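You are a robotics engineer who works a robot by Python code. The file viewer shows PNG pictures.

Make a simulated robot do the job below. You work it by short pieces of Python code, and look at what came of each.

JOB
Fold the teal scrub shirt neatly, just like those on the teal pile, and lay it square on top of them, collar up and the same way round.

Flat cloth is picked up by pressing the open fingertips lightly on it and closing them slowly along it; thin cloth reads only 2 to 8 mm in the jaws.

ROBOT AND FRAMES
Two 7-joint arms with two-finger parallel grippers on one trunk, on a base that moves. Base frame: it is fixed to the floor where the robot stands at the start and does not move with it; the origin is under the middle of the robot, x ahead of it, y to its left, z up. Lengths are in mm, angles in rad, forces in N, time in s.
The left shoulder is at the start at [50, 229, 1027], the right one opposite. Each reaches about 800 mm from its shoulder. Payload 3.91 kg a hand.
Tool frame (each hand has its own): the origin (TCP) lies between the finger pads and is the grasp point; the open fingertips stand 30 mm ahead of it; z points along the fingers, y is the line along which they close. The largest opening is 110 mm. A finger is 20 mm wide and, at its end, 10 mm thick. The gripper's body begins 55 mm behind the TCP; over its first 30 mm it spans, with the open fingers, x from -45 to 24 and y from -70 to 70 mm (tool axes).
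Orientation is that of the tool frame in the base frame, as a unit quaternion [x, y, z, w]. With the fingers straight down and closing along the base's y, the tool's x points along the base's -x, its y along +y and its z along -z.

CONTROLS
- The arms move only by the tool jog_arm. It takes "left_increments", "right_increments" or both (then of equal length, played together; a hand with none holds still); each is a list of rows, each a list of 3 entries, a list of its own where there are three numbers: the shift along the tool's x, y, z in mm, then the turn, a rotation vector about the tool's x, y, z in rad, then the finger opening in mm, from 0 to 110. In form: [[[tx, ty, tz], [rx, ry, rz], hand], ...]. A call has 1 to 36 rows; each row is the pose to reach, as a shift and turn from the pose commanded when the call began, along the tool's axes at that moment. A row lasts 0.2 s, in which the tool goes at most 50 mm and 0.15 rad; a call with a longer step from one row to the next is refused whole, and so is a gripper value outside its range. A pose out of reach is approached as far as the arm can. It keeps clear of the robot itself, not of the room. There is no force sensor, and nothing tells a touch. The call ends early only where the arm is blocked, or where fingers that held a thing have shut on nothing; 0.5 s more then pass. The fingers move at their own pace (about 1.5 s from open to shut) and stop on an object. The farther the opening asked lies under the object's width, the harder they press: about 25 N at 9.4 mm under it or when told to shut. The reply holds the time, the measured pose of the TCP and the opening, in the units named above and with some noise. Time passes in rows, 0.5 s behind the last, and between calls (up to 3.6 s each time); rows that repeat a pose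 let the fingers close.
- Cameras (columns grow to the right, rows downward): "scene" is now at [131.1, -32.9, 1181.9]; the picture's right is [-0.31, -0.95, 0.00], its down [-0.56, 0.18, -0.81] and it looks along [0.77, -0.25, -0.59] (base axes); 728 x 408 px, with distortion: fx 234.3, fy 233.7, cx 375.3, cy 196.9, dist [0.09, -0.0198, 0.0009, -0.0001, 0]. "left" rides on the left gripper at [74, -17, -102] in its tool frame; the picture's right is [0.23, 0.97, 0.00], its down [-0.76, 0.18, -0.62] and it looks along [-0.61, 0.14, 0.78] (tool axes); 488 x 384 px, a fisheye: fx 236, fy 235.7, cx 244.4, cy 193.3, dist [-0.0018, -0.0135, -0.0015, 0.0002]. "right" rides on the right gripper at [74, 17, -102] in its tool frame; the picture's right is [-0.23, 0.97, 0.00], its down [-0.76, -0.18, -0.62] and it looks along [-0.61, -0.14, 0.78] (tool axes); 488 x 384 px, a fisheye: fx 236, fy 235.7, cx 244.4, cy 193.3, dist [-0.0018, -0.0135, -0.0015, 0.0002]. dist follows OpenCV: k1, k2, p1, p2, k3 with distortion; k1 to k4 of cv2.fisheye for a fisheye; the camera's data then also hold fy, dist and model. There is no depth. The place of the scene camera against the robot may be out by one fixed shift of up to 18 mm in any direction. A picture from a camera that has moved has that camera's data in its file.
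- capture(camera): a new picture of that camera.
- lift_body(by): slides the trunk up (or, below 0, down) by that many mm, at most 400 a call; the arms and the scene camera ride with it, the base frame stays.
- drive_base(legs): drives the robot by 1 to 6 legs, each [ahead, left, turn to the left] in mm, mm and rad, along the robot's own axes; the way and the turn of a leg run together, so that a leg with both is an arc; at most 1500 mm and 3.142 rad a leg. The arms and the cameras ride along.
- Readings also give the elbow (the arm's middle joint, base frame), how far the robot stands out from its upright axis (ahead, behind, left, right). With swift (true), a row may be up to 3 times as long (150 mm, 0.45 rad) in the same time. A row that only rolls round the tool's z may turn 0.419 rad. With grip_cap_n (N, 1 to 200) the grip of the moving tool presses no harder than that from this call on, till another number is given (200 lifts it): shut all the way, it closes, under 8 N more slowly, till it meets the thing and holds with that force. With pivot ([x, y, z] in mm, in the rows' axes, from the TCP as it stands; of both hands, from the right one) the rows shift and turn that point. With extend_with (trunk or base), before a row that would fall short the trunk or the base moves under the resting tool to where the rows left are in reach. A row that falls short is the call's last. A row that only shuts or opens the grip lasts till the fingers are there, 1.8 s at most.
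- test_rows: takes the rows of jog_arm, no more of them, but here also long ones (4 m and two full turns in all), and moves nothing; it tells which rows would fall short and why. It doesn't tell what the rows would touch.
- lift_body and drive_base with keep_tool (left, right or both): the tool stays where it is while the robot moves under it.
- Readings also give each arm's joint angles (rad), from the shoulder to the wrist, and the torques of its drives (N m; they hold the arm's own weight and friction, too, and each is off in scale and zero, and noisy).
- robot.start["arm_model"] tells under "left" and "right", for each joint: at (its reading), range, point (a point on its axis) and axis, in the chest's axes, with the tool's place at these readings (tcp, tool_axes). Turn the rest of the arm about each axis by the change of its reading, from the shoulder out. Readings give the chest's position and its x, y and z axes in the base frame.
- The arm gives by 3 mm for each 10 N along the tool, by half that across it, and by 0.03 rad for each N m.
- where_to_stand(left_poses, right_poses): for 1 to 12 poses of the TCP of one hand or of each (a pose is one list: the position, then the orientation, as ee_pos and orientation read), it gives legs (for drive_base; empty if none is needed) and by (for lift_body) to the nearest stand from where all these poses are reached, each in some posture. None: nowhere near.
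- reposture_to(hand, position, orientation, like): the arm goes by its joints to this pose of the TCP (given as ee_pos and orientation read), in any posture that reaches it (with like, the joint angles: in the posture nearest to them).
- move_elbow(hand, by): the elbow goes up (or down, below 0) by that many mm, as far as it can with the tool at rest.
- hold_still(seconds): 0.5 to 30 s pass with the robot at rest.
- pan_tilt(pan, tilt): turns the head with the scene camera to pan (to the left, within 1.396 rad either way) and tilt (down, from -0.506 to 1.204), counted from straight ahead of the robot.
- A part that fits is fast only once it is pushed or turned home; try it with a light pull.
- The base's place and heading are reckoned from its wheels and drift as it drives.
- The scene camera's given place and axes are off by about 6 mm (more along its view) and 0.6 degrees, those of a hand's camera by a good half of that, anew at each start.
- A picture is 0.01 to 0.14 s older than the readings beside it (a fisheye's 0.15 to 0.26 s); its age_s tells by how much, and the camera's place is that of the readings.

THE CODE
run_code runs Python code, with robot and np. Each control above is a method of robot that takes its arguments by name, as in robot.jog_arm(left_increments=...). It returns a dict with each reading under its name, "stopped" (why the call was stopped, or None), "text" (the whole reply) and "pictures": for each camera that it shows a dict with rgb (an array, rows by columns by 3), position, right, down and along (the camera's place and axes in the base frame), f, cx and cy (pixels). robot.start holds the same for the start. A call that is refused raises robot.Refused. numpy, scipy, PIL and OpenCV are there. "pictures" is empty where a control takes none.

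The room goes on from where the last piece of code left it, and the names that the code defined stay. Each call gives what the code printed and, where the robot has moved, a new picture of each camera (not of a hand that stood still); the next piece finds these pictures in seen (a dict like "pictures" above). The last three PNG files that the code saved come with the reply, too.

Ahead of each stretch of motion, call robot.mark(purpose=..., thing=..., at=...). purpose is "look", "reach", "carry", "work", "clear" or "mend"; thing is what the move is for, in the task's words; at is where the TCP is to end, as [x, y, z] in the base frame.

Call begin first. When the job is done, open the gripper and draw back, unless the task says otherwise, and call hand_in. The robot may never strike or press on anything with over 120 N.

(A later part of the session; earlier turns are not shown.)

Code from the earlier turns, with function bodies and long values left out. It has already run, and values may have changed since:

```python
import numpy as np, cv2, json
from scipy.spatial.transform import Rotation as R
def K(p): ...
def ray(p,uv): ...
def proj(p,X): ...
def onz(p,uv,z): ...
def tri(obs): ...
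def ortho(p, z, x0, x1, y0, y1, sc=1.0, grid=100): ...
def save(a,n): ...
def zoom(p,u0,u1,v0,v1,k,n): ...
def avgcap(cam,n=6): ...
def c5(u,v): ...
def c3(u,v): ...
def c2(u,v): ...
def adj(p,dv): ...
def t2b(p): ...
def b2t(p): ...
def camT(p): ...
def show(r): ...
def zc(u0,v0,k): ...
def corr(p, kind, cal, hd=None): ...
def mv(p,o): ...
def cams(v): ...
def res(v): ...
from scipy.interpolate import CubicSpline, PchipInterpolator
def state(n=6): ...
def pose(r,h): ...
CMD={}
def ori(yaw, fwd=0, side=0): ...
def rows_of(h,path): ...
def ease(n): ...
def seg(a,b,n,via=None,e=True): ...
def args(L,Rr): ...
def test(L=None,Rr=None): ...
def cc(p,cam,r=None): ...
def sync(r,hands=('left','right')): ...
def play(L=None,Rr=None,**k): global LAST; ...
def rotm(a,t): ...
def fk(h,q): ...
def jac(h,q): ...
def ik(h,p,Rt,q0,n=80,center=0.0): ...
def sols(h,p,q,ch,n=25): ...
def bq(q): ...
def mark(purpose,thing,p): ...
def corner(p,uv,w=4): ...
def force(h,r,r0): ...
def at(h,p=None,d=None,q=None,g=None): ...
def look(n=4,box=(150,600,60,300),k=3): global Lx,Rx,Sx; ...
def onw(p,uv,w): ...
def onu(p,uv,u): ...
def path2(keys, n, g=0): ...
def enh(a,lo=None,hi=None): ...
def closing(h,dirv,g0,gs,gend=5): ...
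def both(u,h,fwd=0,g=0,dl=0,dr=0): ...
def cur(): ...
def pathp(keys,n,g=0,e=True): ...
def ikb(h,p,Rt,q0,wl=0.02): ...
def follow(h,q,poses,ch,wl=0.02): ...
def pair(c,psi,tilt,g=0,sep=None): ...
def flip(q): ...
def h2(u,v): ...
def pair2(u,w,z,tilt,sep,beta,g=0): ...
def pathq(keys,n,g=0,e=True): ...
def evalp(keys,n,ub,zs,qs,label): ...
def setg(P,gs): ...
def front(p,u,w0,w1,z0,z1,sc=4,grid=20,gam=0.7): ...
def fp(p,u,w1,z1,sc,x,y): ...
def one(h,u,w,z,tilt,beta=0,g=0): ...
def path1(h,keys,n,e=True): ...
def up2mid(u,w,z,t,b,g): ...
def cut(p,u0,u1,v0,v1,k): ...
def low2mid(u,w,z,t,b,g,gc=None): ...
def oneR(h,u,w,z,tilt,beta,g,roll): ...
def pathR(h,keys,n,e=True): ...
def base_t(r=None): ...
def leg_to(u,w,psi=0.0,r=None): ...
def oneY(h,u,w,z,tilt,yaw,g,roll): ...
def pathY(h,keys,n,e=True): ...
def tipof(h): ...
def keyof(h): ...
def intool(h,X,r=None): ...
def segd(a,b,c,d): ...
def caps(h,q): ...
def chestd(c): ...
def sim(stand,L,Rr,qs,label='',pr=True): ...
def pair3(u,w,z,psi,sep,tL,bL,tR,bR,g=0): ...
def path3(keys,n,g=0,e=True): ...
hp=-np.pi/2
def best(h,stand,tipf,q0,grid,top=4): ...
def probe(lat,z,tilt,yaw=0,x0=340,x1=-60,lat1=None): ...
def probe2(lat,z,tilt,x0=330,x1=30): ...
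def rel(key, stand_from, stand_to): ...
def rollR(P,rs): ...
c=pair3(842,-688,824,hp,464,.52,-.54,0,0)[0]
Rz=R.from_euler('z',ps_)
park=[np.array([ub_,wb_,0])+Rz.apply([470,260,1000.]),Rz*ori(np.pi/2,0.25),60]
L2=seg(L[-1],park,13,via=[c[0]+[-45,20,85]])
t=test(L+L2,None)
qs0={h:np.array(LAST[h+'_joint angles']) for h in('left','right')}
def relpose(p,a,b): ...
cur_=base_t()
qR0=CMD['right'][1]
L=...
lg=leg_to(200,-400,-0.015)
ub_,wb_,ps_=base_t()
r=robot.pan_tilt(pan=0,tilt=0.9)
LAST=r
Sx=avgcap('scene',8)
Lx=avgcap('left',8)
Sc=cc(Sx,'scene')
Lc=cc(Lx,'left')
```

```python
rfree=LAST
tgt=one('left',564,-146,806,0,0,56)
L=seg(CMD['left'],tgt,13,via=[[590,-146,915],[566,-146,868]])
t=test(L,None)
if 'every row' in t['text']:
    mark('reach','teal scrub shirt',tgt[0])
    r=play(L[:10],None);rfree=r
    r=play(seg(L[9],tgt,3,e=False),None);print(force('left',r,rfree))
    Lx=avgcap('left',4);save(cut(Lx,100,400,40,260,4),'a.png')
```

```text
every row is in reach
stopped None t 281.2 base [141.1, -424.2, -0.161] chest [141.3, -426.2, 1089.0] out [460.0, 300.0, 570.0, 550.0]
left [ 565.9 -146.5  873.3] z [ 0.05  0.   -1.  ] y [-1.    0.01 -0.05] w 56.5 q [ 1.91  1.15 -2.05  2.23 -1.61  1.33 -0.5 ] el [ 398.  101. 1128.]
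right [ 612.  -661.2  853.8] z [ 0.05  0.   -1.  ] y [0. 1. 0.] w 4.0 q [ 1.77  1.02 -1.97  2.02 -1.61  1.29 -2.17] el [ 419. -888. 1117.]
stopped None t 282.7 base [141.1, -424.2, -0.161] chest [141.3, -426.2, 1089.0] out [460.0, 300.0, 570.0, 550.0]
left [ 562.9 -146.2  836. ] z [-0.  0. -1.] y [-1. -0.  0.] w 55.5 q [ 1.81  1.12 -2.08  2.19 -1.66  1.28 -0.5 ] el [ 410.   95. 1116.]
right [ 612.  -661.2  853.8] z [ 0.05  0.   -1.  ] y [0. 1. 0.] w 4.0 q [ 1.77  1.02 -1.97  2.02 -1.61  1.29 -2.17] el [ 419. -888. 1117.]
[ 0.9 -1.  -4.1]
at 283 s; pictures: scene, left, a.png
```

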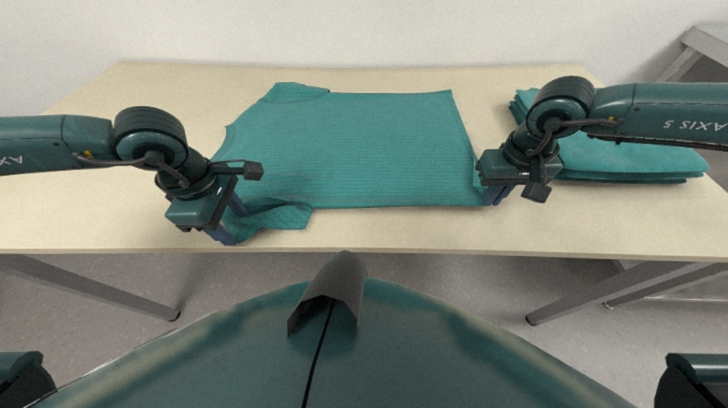

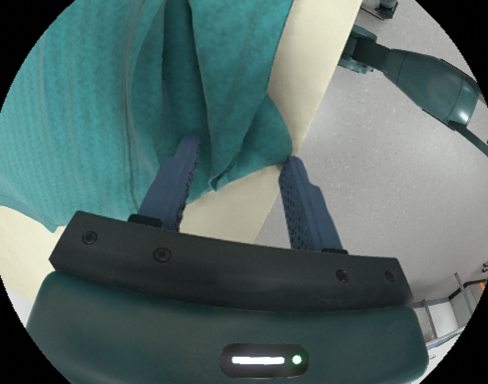

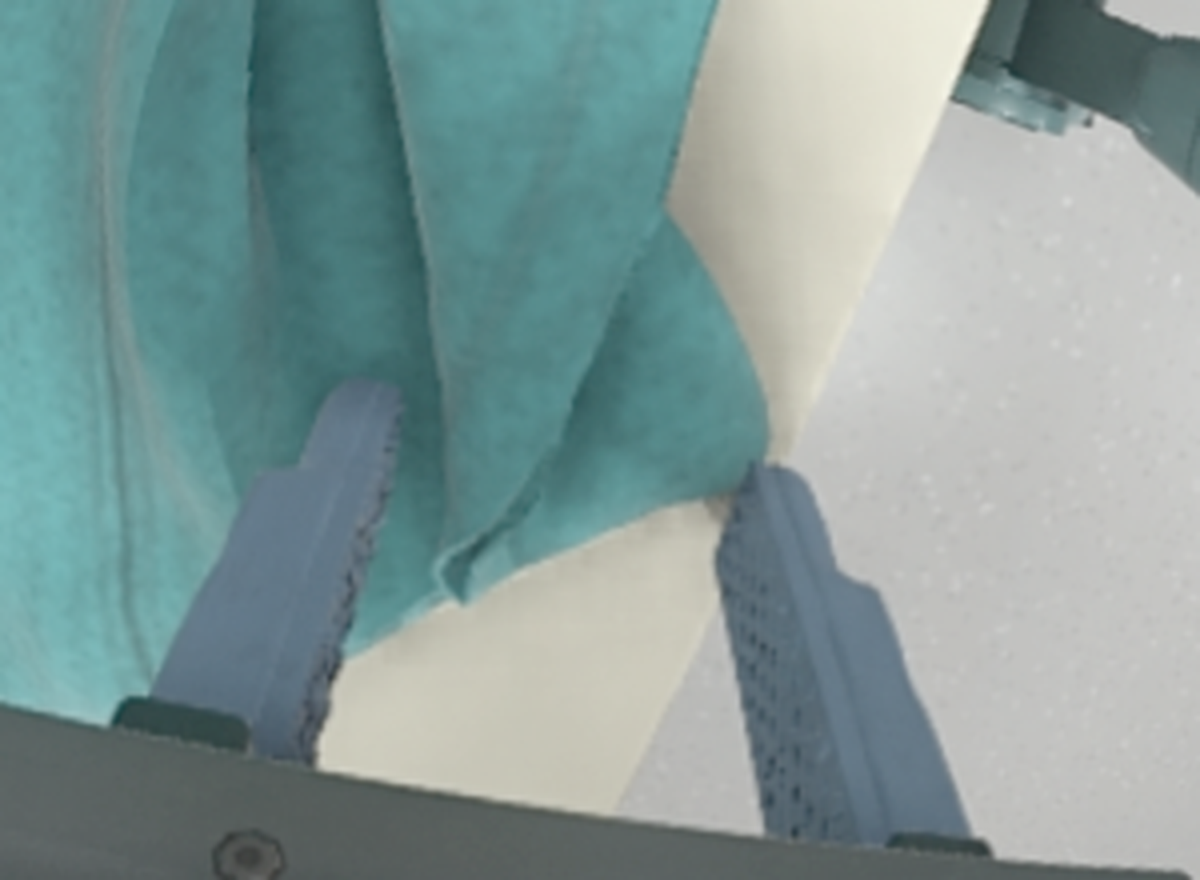

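```python
ps=cc(avgcap('scene'),'scene');pl=cc(avgcap('left',3),'left');pr_=cc(avgcap('right',3),'right')
save(cv2.resize(ps['rgb'],None,fx=2,fy=2,interpolation=cv2.INTER_CUBIC),'a.png')
save(ortho(ps,802,450,1300,-1150,250,1.0),'b.png')
save(cv2.resize(np.hstack([pl['rgb'],pr_['rgb']]),None,fx=1.6,fy=1.6,interpolation=cv2.INTER_CUBIC),'c.png')
show(LAST);print(keyof('left'),keyof('right'))
```

```text
stopped None t 282.7 base [141.1, -424.2, -0.161] chest [141.3, -426.2, 1089.0] out [460.0, 300.0, 570.0, 550.0]
left [ 562.9 -146.2  836. ] z [-0.  0. -1.] y [-1. -0.  0.] w 55.5 q [ 1.81  1.12 -2.08  2.19 -1.66  1.28 -0.5 ] el [ 410.   95. 1116.]
right [ 612.  -661.2  853.8] z [ 0.05  0.   -1.  ] y [0. 1. 0.] w 4.0 q [ 1.77  1.02 -1.97  2.02 -1.61  1.29 -2.17] el [ 419. -888. 1117.]
(np.float64(564.0), np.float64(-146.0), np.float64(806.0), np.float64(0.0), np.float64(-0.33116942813068584), np.float64(56.0), np.float64(-0.331169428130686)) (np.float64(613.5716227180568), np.float64(-661.1916569683), np.float64(816.4375013875514), np.float64(0.05000613511360345), np.float64(0.07191076816002985), 0, np.float64(-1.4977070949549265))
at 283 s; pictures: a.png, b.png, c.png
```

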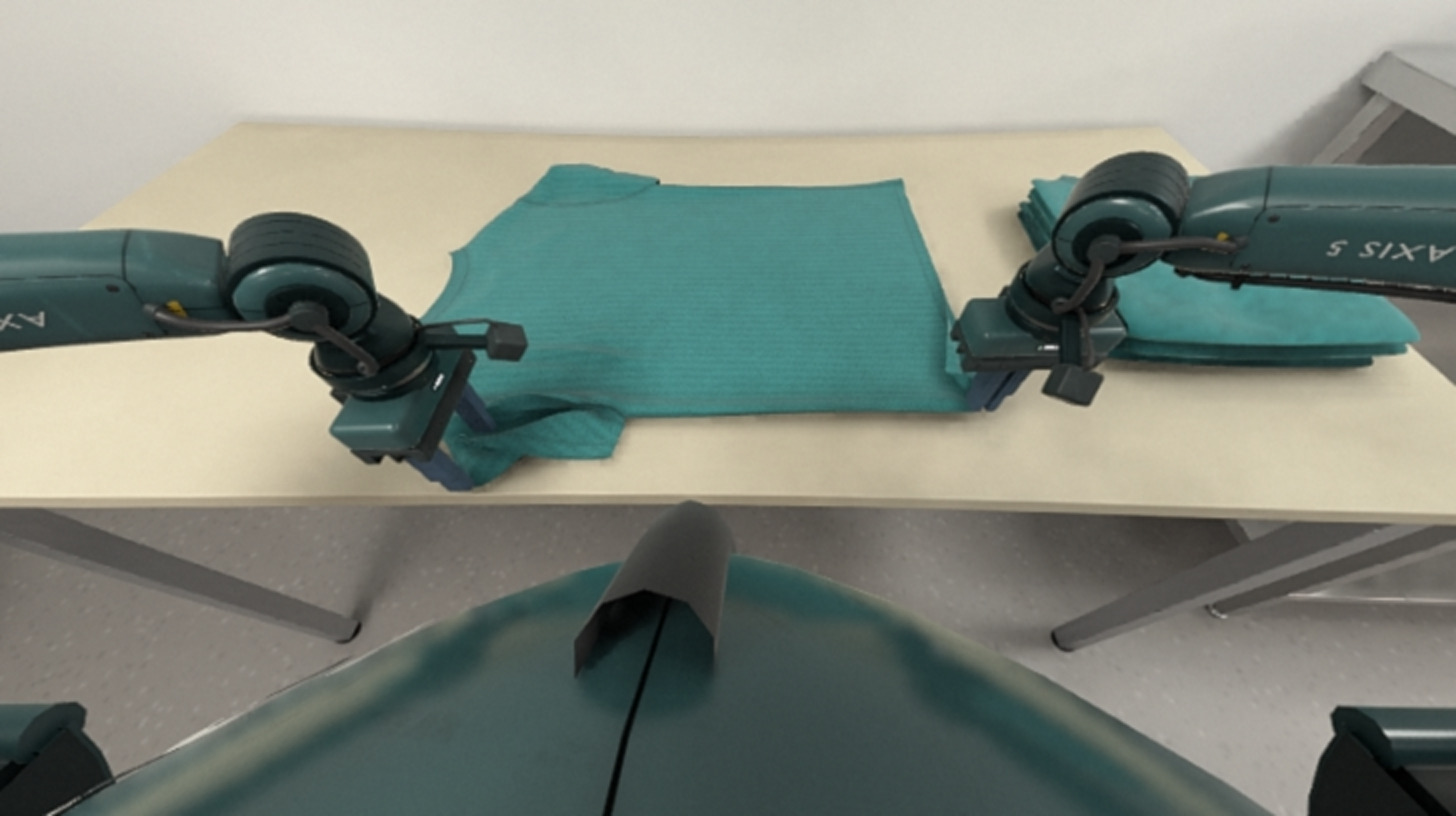

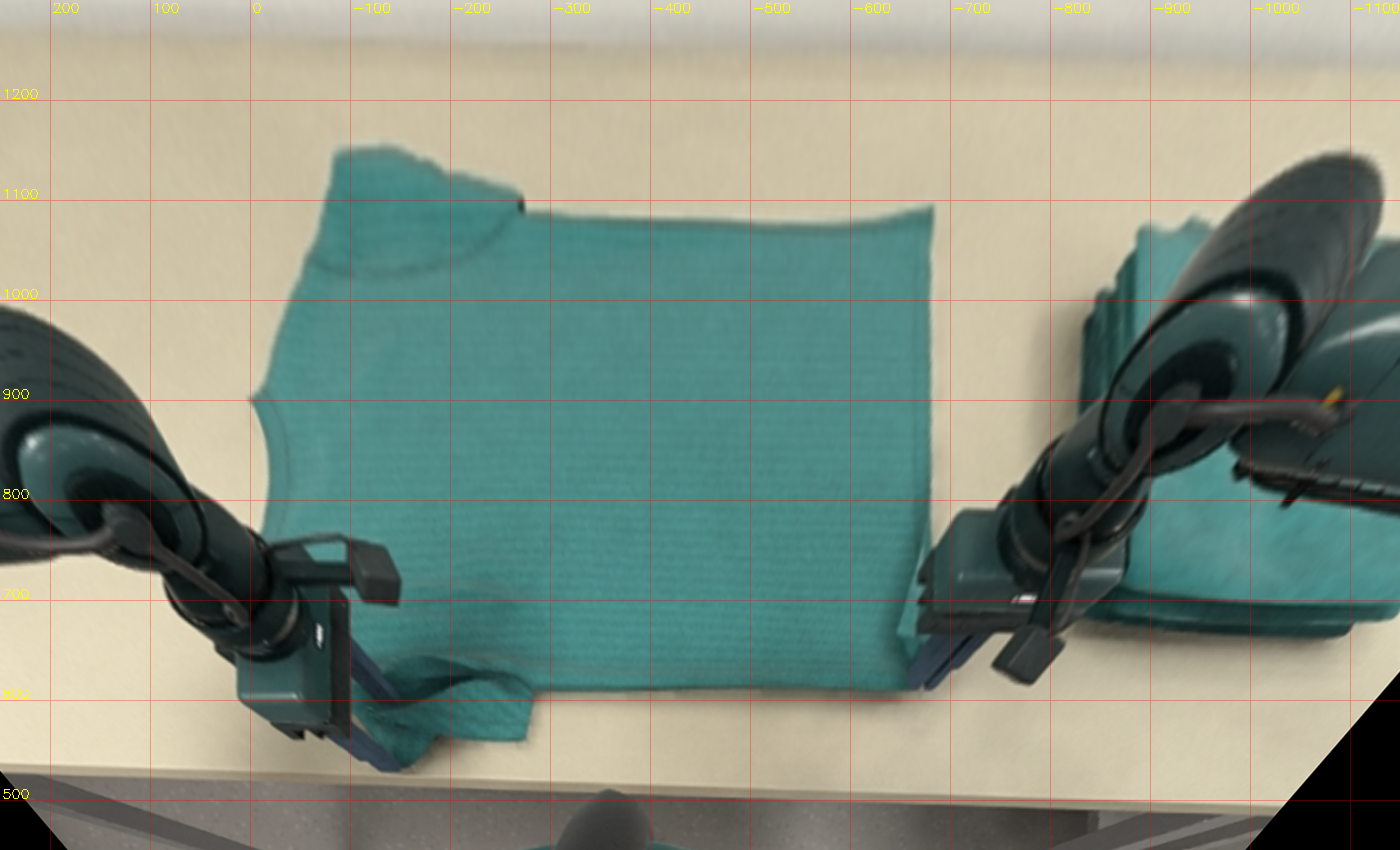

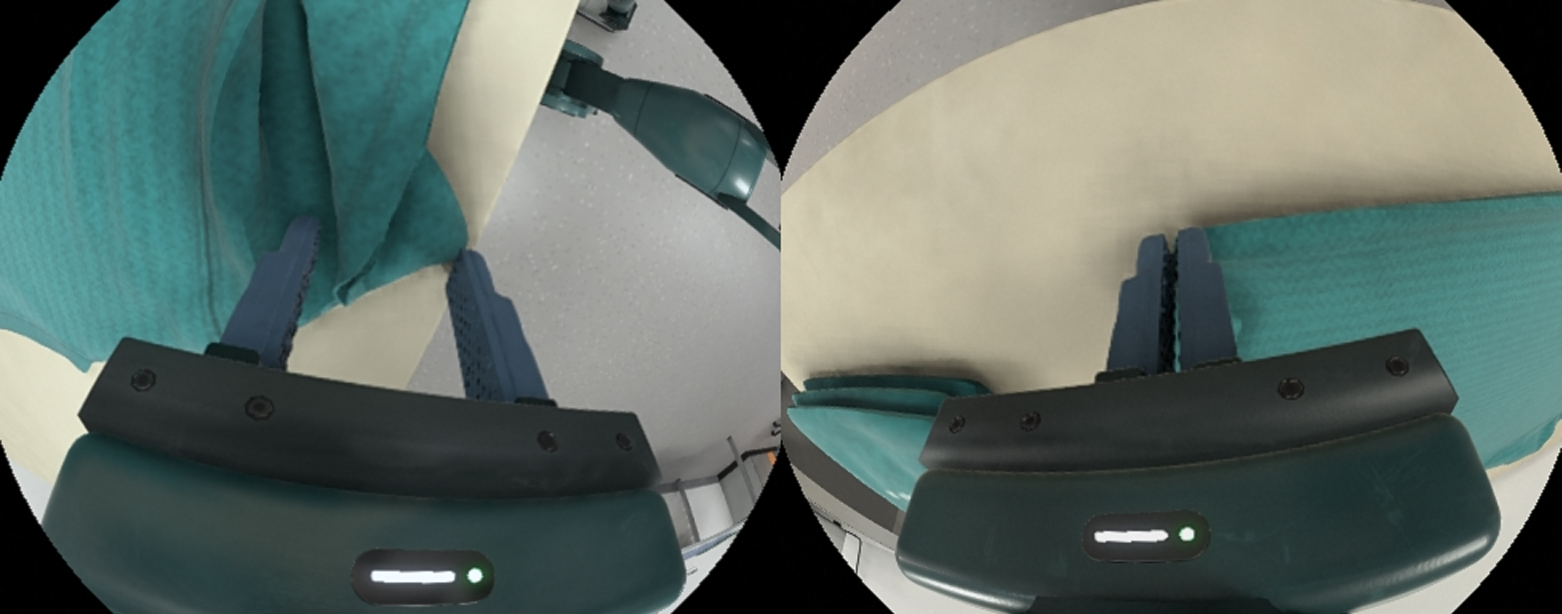

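```python
mark('reach','teal scrub shirt: near sleeve end',[590,-146,831])
r=play([at('left',d=[0,0,-2.5]),at('left',d=[0,0,-5])]);print(force('left',r,rfree))
pl=cc(robot.capture(camera='left')['pictures']['left'],'left');save(cut(pl,90,380,60,280,4),'a.png')
```

```text
stopped None t 283.4 base [141.1, -424.2, -0.161] chest [141.2, -426.2, 1089.0] out [460.0, 300.0, 570.0, 550.0]
left [ 563.  -146.   831.8] z [-0.    0.01 -1.  ] y [-1.  0.  0.] w 55.5 q [ 1.8   1.12 -2.09  2.18 -1.67  1.27 -0.49] el [ 410.   95. 1115.]
right [ 612.  -661.2  853.8] z [ 0.05  0.   -1.  ] y [0. 1. 0.] w 4.0 q [ 1.77  1.02 -1.97  2.02 -1.61  1.29 -2.17] el [ 419. -888. 1117.]
[ 1.2 -0.7 -2.9]
at 283 s; pictures: scene, left, a.png
```

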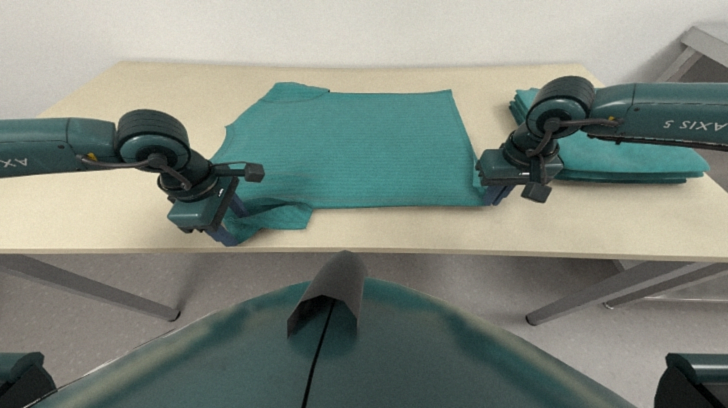

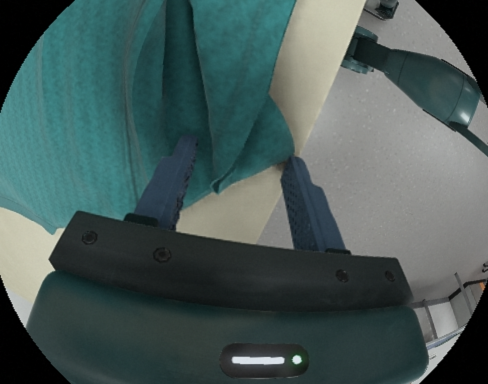

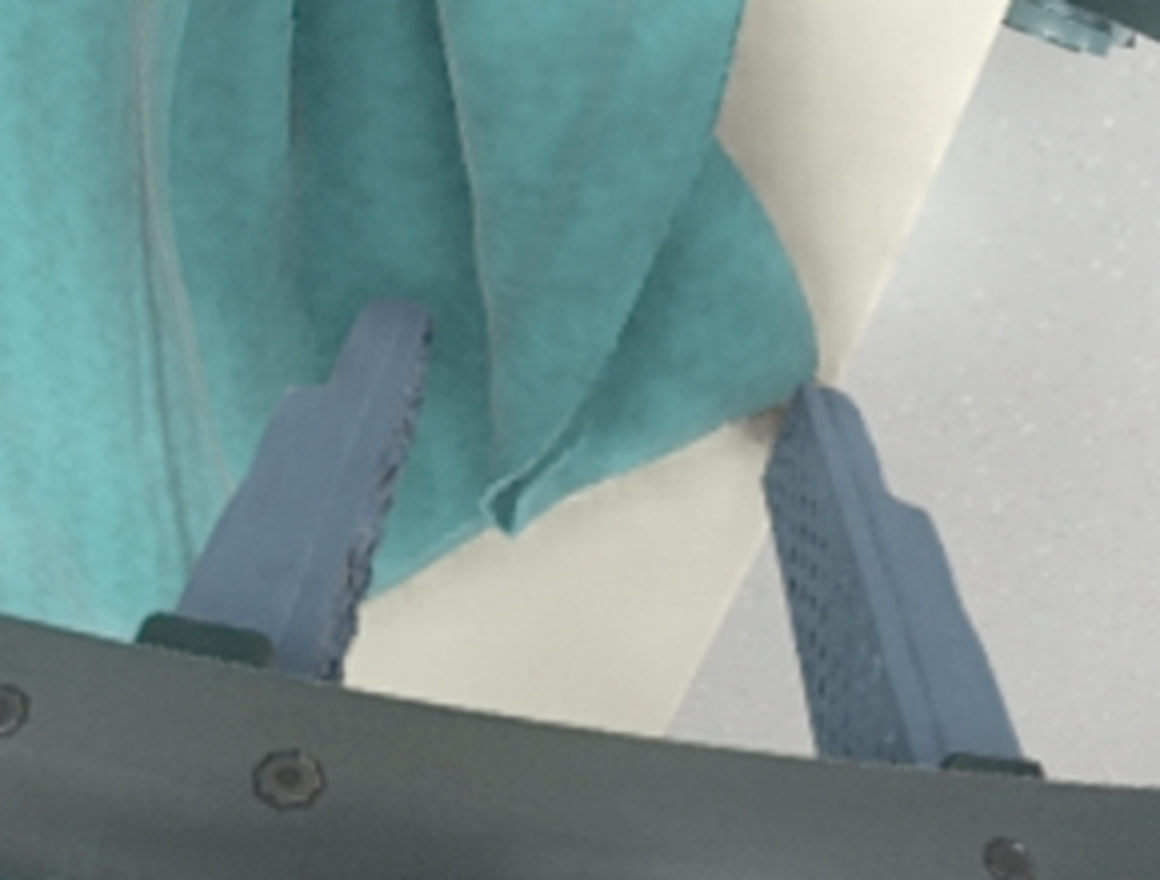

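```python
r=play([at('left',d=[0,0,-3])]);f=force('left',r,rfree);print(f)
if abs(f[2])<25:
    r=play(closing('left',[1,0,0],56,[50,43,36,29,22,15,8,0,0]));print(force('left',r,rfree))
pl=cc(robot.capture(camera='left')['pictures']['left'],'left');save(cut(pl,90,380,60,280,4),'a.png')
```

```text
stopped None t 283.8 base [141.1, -424.2, -0.161] chest [141.0, -426.3, 1089.2] out [460.0, 300.0, 570.0, 550.0]
left [ 563.3 -145.9  830.9] z [-0.  0. -1.] y [-1. -0.  0.] w 55.5 q [ 1.8   1.11 -2.09  2.18 -1.67  1.26 -0.49] el [ 411.   95. 1114.]
right [ 611.9 -661.3  854. ] z [ 0.05  0.   -1.  ] y [0. 1. 0.] w 4.0 q [ 1.77  1.02 -1.97  2.02 -1.61  1.29 -2.17] el [ 419. -888. 1117.]
[-0.5  2.4  4.1]
stopped None t 285.9 base [141.1, -424.2, -0.161] chest [141.0, -425.9, 1087.6] out [460.0, 300.0, 560.0, 550.0]
left [ 588.5 -146.1  830.1] z [ 0. -0. -1.] y [-1.  0. -0.] w 5.4 q [ 1.82  1.06 -2.1   2.09 -1.62  1.24 -0.55] el [ 425.   85. 1119.]
right [ 611.8 -661.3  853.9] z [ 0.05  0.   -1.  ] y [0. 1. 0.] w 4.0 q [ 1.77  1.02 -1.96  2.02 -1.61  1.3  -2.17] el [ 419. -889. 1116.]
[-1.6  1.1  1.1]
at 286 s; pictures: scene, left, a.png
```

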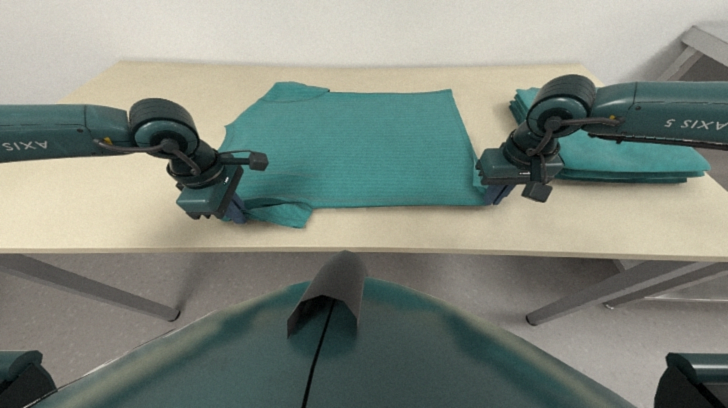

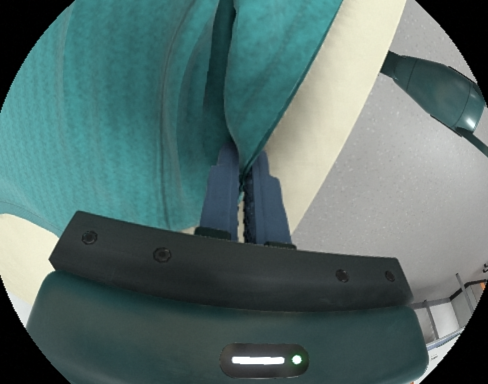

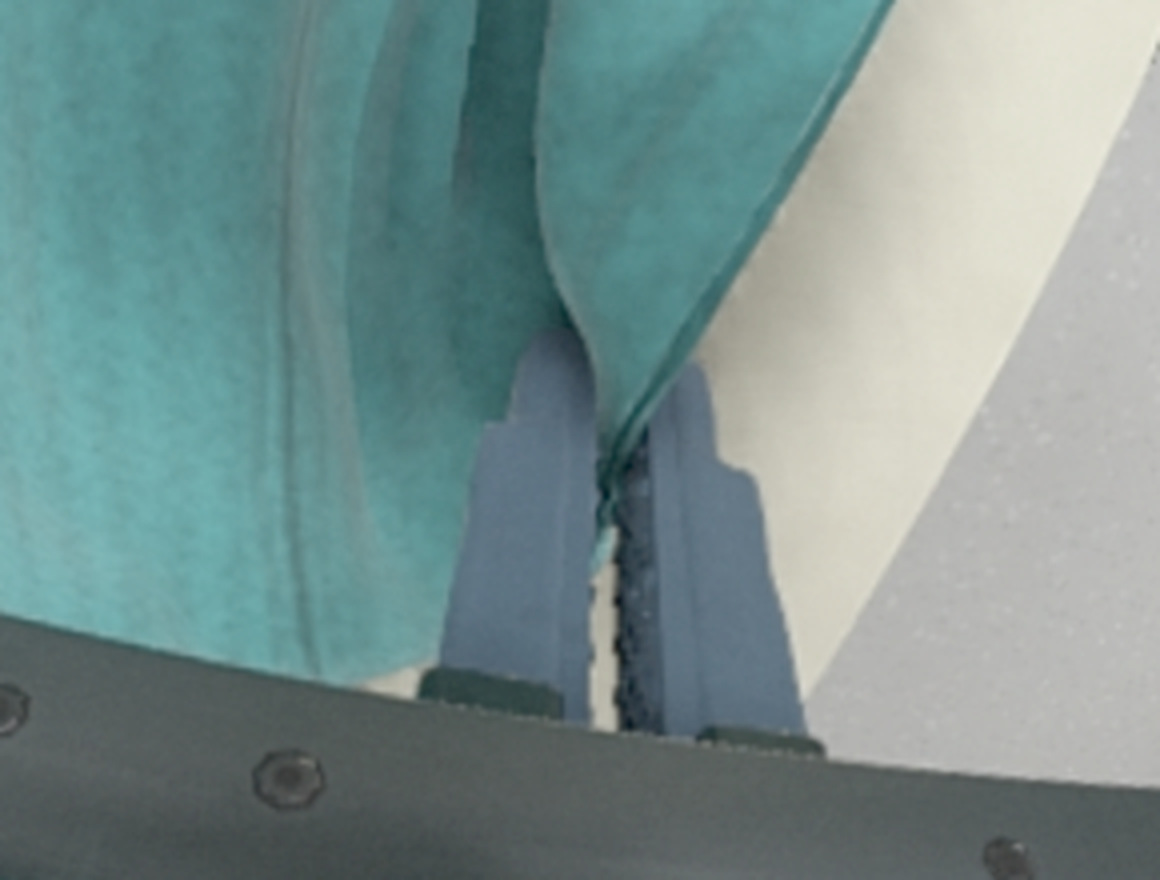

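```python
print(tipof('left'),tipof('right'),CMD['left'][2],CMD['right'][2])
def pathT(f,h,keys,ts,T):
    Kk=np.array(keys,float);g=PchipInterpolator(np.array(ts,float),Kk);return [f(h,*g(t)) for t in T]
ts=[0,1,2,3,4,5,6]
kL=[(589.5,-146,798,0,0,0),(601,-146,845,0.03,0,0),(641,-145,886,0.1,0,0),(697,-144,901,0.17,0,0),(754,-144,885,0.24,0,0),(793,-144,850,0.28,0,0),(808,-144,824,0.3,0,0)]
kR=[(613.6,-661.2,816.4,0.05,0,0,hp),(626,-661.5,845,0.07,0,0,hp+0.35),(656,-662,871,0.11,0,0,hp+0.95),(698,-662,882,0.17,0,0,0),(743,-662,870,0.23,0,0,-hp-0.95),(773,-662,846,0.28,0,0,-hp-0.35),(786,-662,824,0.3,0,0,-hp)]
n=28;T=6*ease(n)
L=pathT(oneR,'left',[k+(0,) for k in kL],ts,T);Rr=pathT(oneR,'right',kR,ts,T)
print(max((Rr[i][1].inv()*Rr[i+1][1]).magnitude() for i in range(n-1)))
t=test(L,Rr)
qs={h:LAST[h+'_joint angles'] for h in('left','right')};sim((*base_t(),1088),L,Rr,qs);
ps=cc(avgcap('scene'),'scene');save(ortho(ps,802,480,1200,-800,100,1.5,50),'b.png')
```

```text
[ 589.5 -146.   798. ] [ 613.572 -661.192  816.438] 0 0
0.16750071943406644
every row is in reach
 err 0 mg (np.float64(0.42), 'l', 4, 1) q4min 1.40 arms 320 chest 205 zmin 861 [1.5, 0.8, -1.7, 1.4, -1.8, 1.2, -0.9] [1.5, 0.8, -1.7, 1.5, -1.8, 1.2, 0.7]
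at 286 s; pictures: scene, b.png
```

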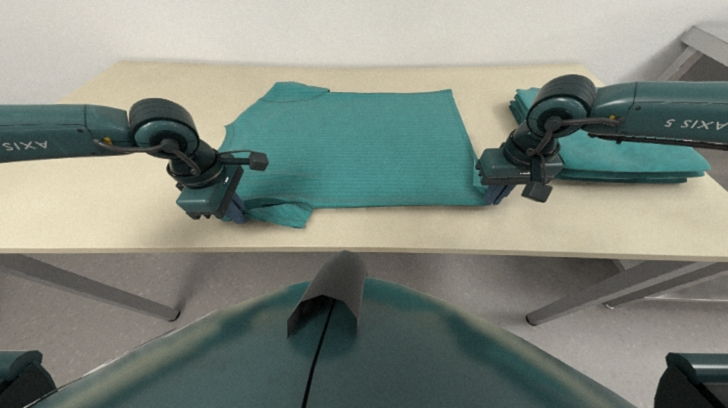

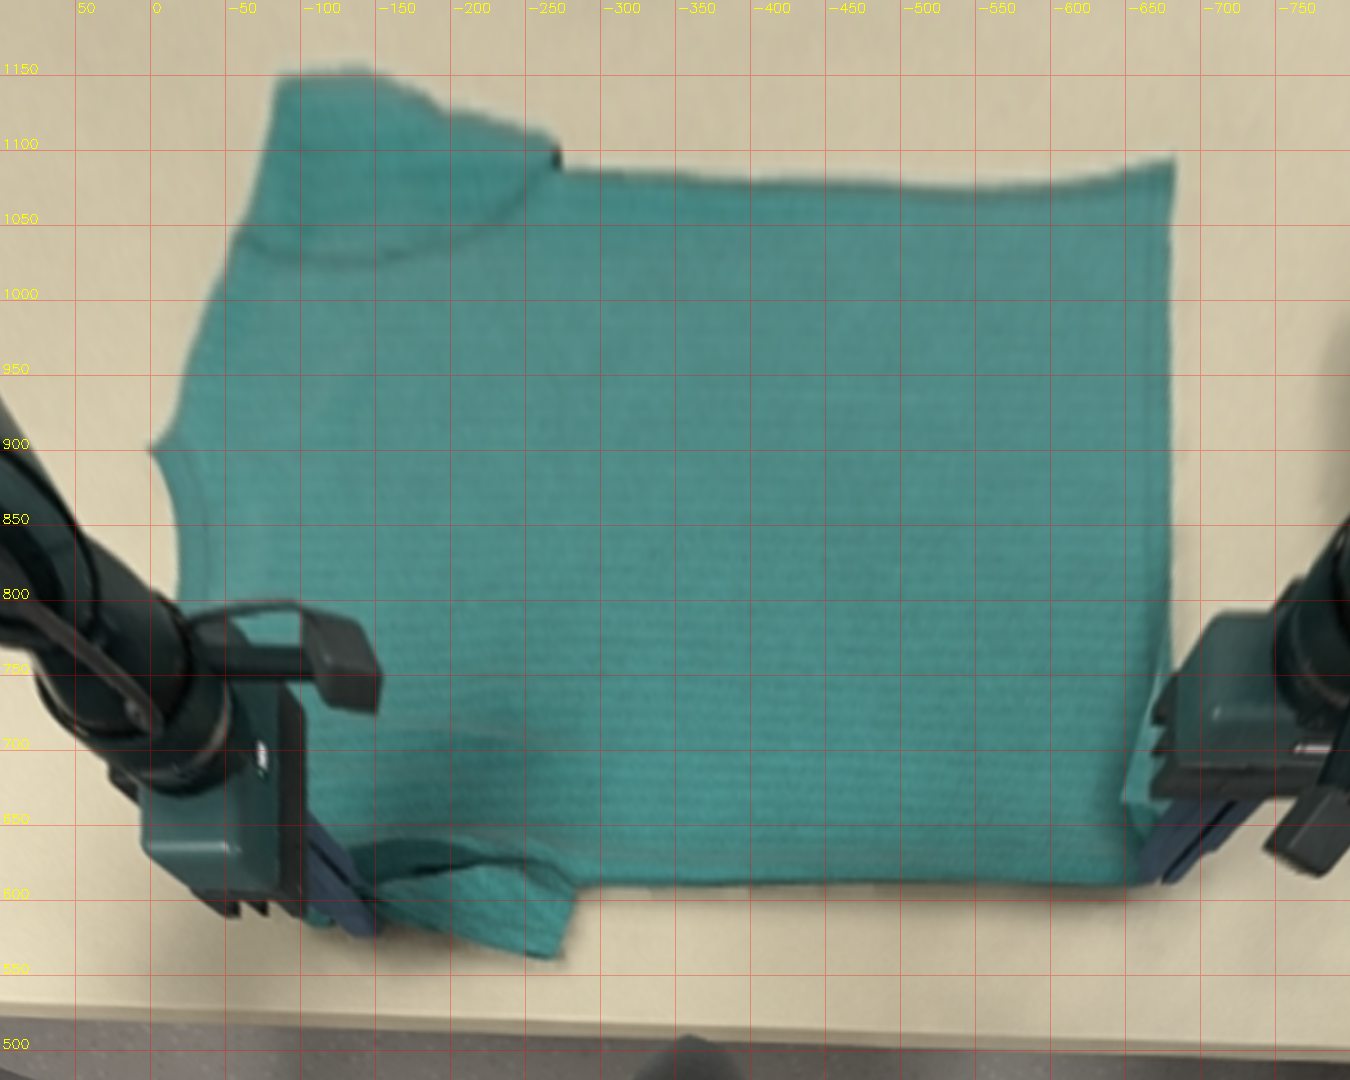

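```python
n=32;T=6*ease(n)
L=pathT(oneR,'left',[k+(0,) for k in kL],ts,T);Rr=pathT(oneR,'right',kR,ts,T)
m=max((Rr[i][1].inv()*Rr[i+1][1]).magnitude() for i in range(n-1));print(m)
mark('work','teal scrub shirt: fold the near side in',[800,-144,853])
r=play(L,Rr)
ps=cc(avgcap('scene'),'scene');save(ortho(ps,805,480,1200,-800,100,1.5,50),'b.png')
save(cv2.resize(ps['rgb'],None,fx=2,fy=2,interpolation=cv2.INTER_CUBIC),'a.png')
```

```text
0.14655297078858867
stopped None t 292.8 base [141.1, -424.2, -0.161] chest [141.2, -425.8, 1091.9] out [640.0, 300.0, 490.0, 500.0]
left [ 798.7 -144.   852.9] z [ 0.29 -0.   -0.96] y [-0.96 -0.   -0.29] w 5.2 q [ 1.7   0.73 -1.97  1.4  -1.62  1.06 -0.84] el [ 501.   16. 1116.]
right [ 777.5 -661.3  860. ] z [ 0.29 -0.   -0.96] y [ 0. -1.  0.] w 3.0 q [ 1.67  0.75 -1.88  1.48 -1.68  1.11  0.76] el [ 483. -832. 1109.]
at 293 s; pictures: scene, right, left, b.png, a.png
```

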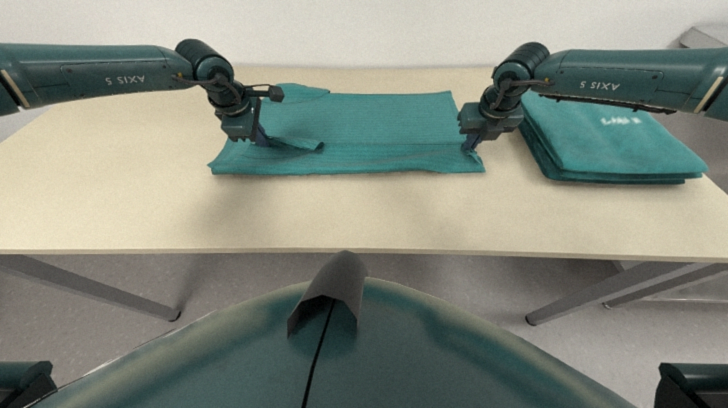

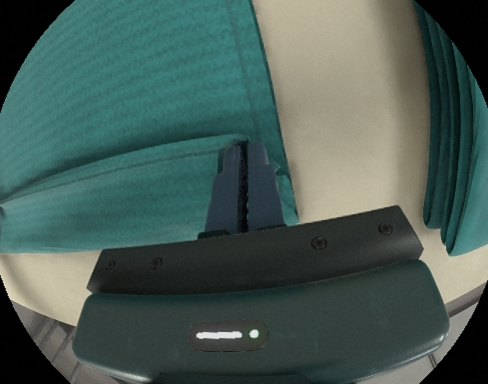

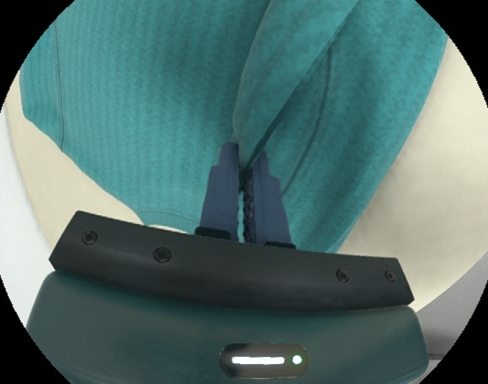

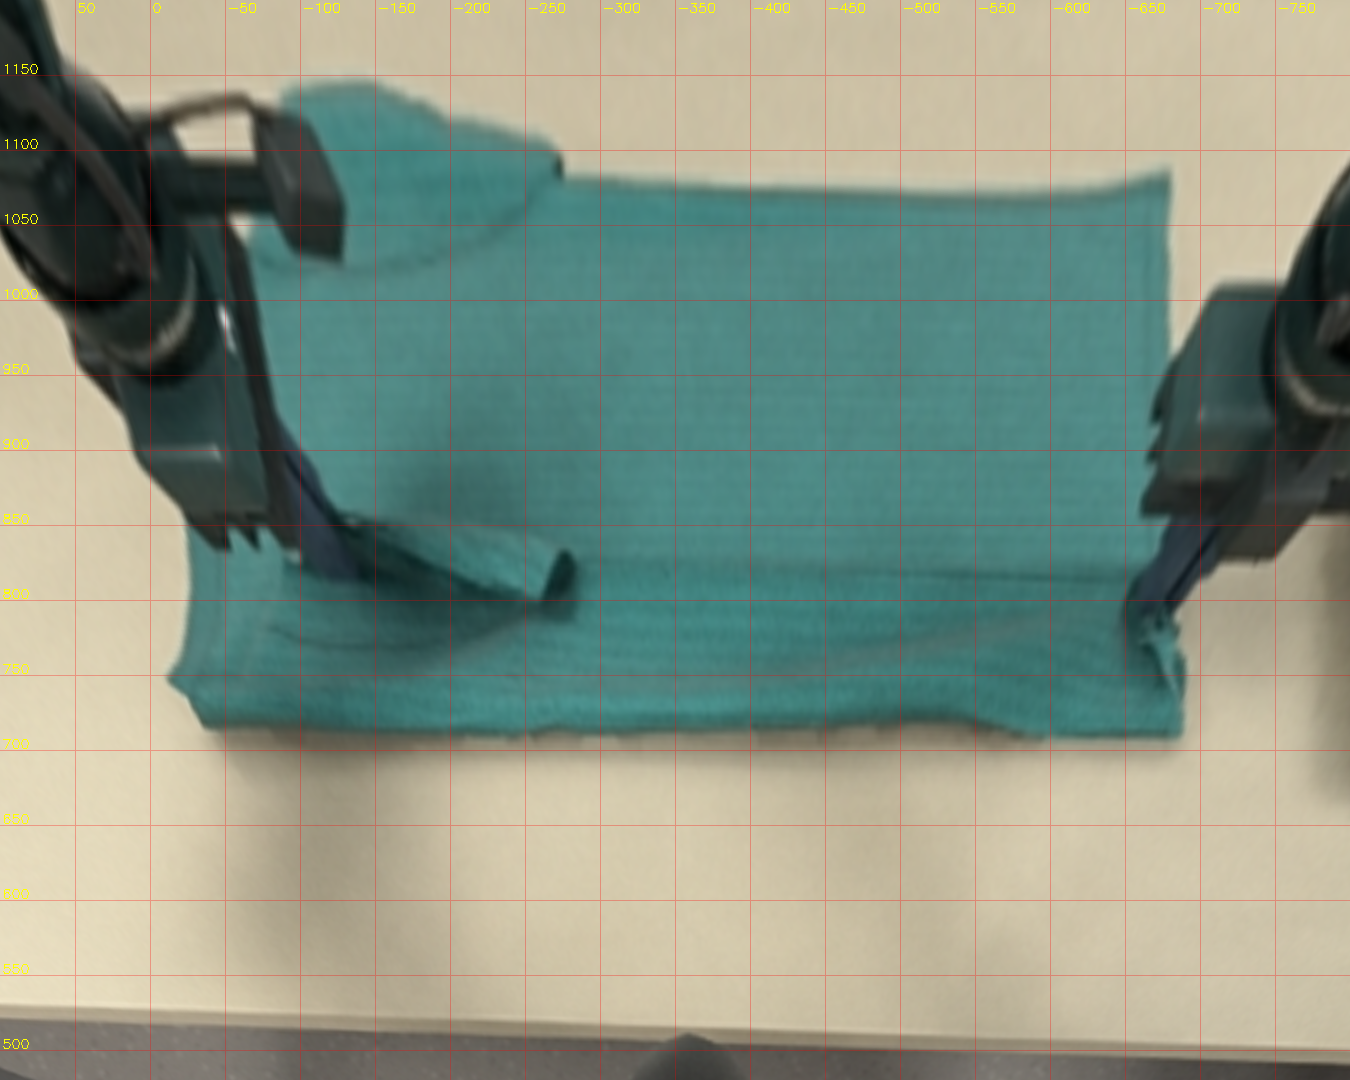

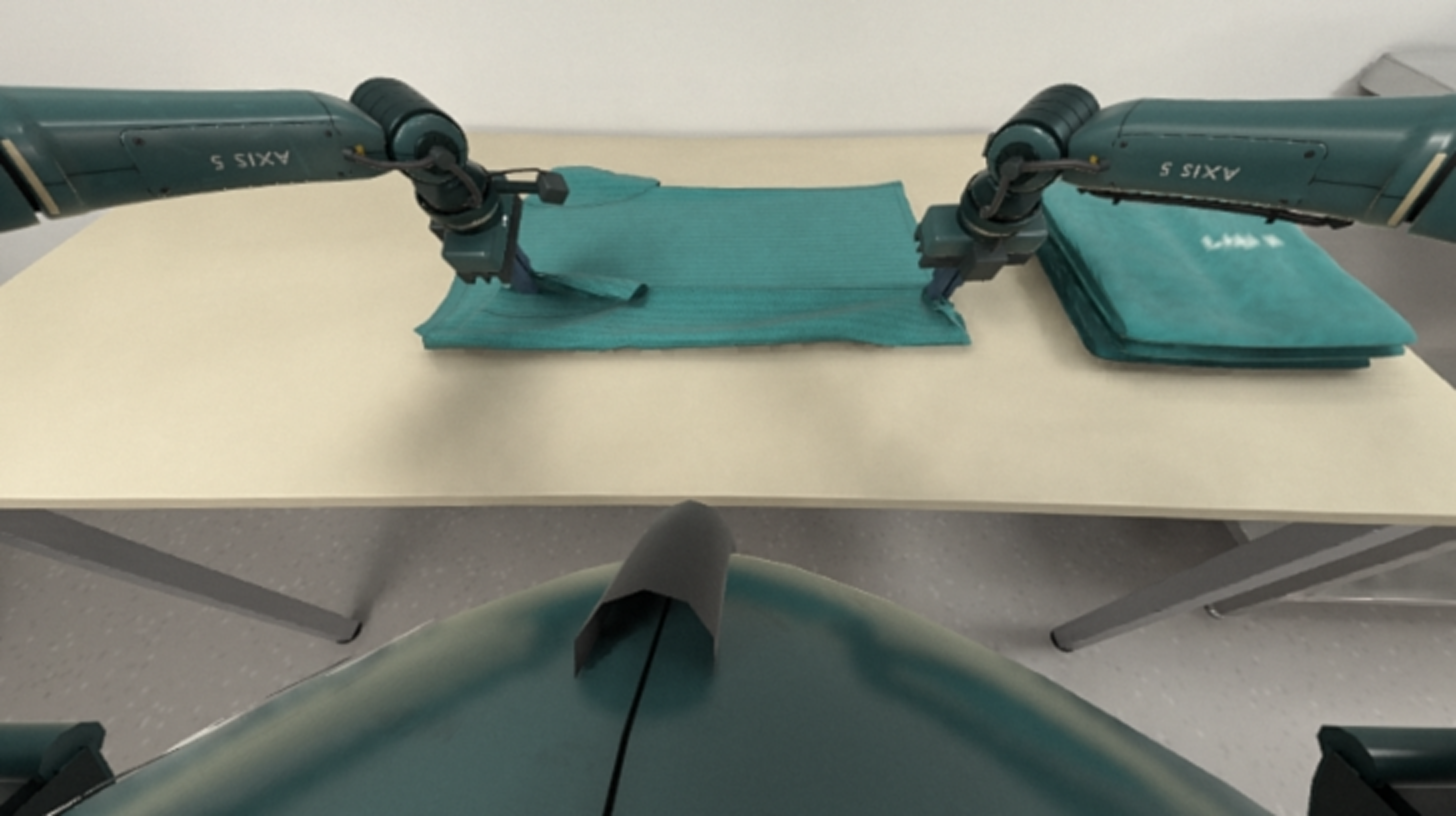

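```python
ps=cc(avgcap('scene',10),'scene');pl=cc(avgcap('left',4),'left');pr_=cc(avgcap('right',4),'right')
A=ortho(ps,803,660,1000,-200,60,3.0,50);B=ortho(pl,803,660,1000,-200,60,3.0,50)
save(np.hstack([A,B]),'a.png')
A=ortho(ps,803,660,1000,-750,-490,3.0,50);B=ortho(pr_,803,660,1000,-750,-490,3.0,50)
save(np.hstack([A,B]),'b.png')
save(ortho(pl,806,660,1200,-700,0,1.8,50),'c.png')
```

```text
at 293 s; pictures: a.png, b.png, c.png
```

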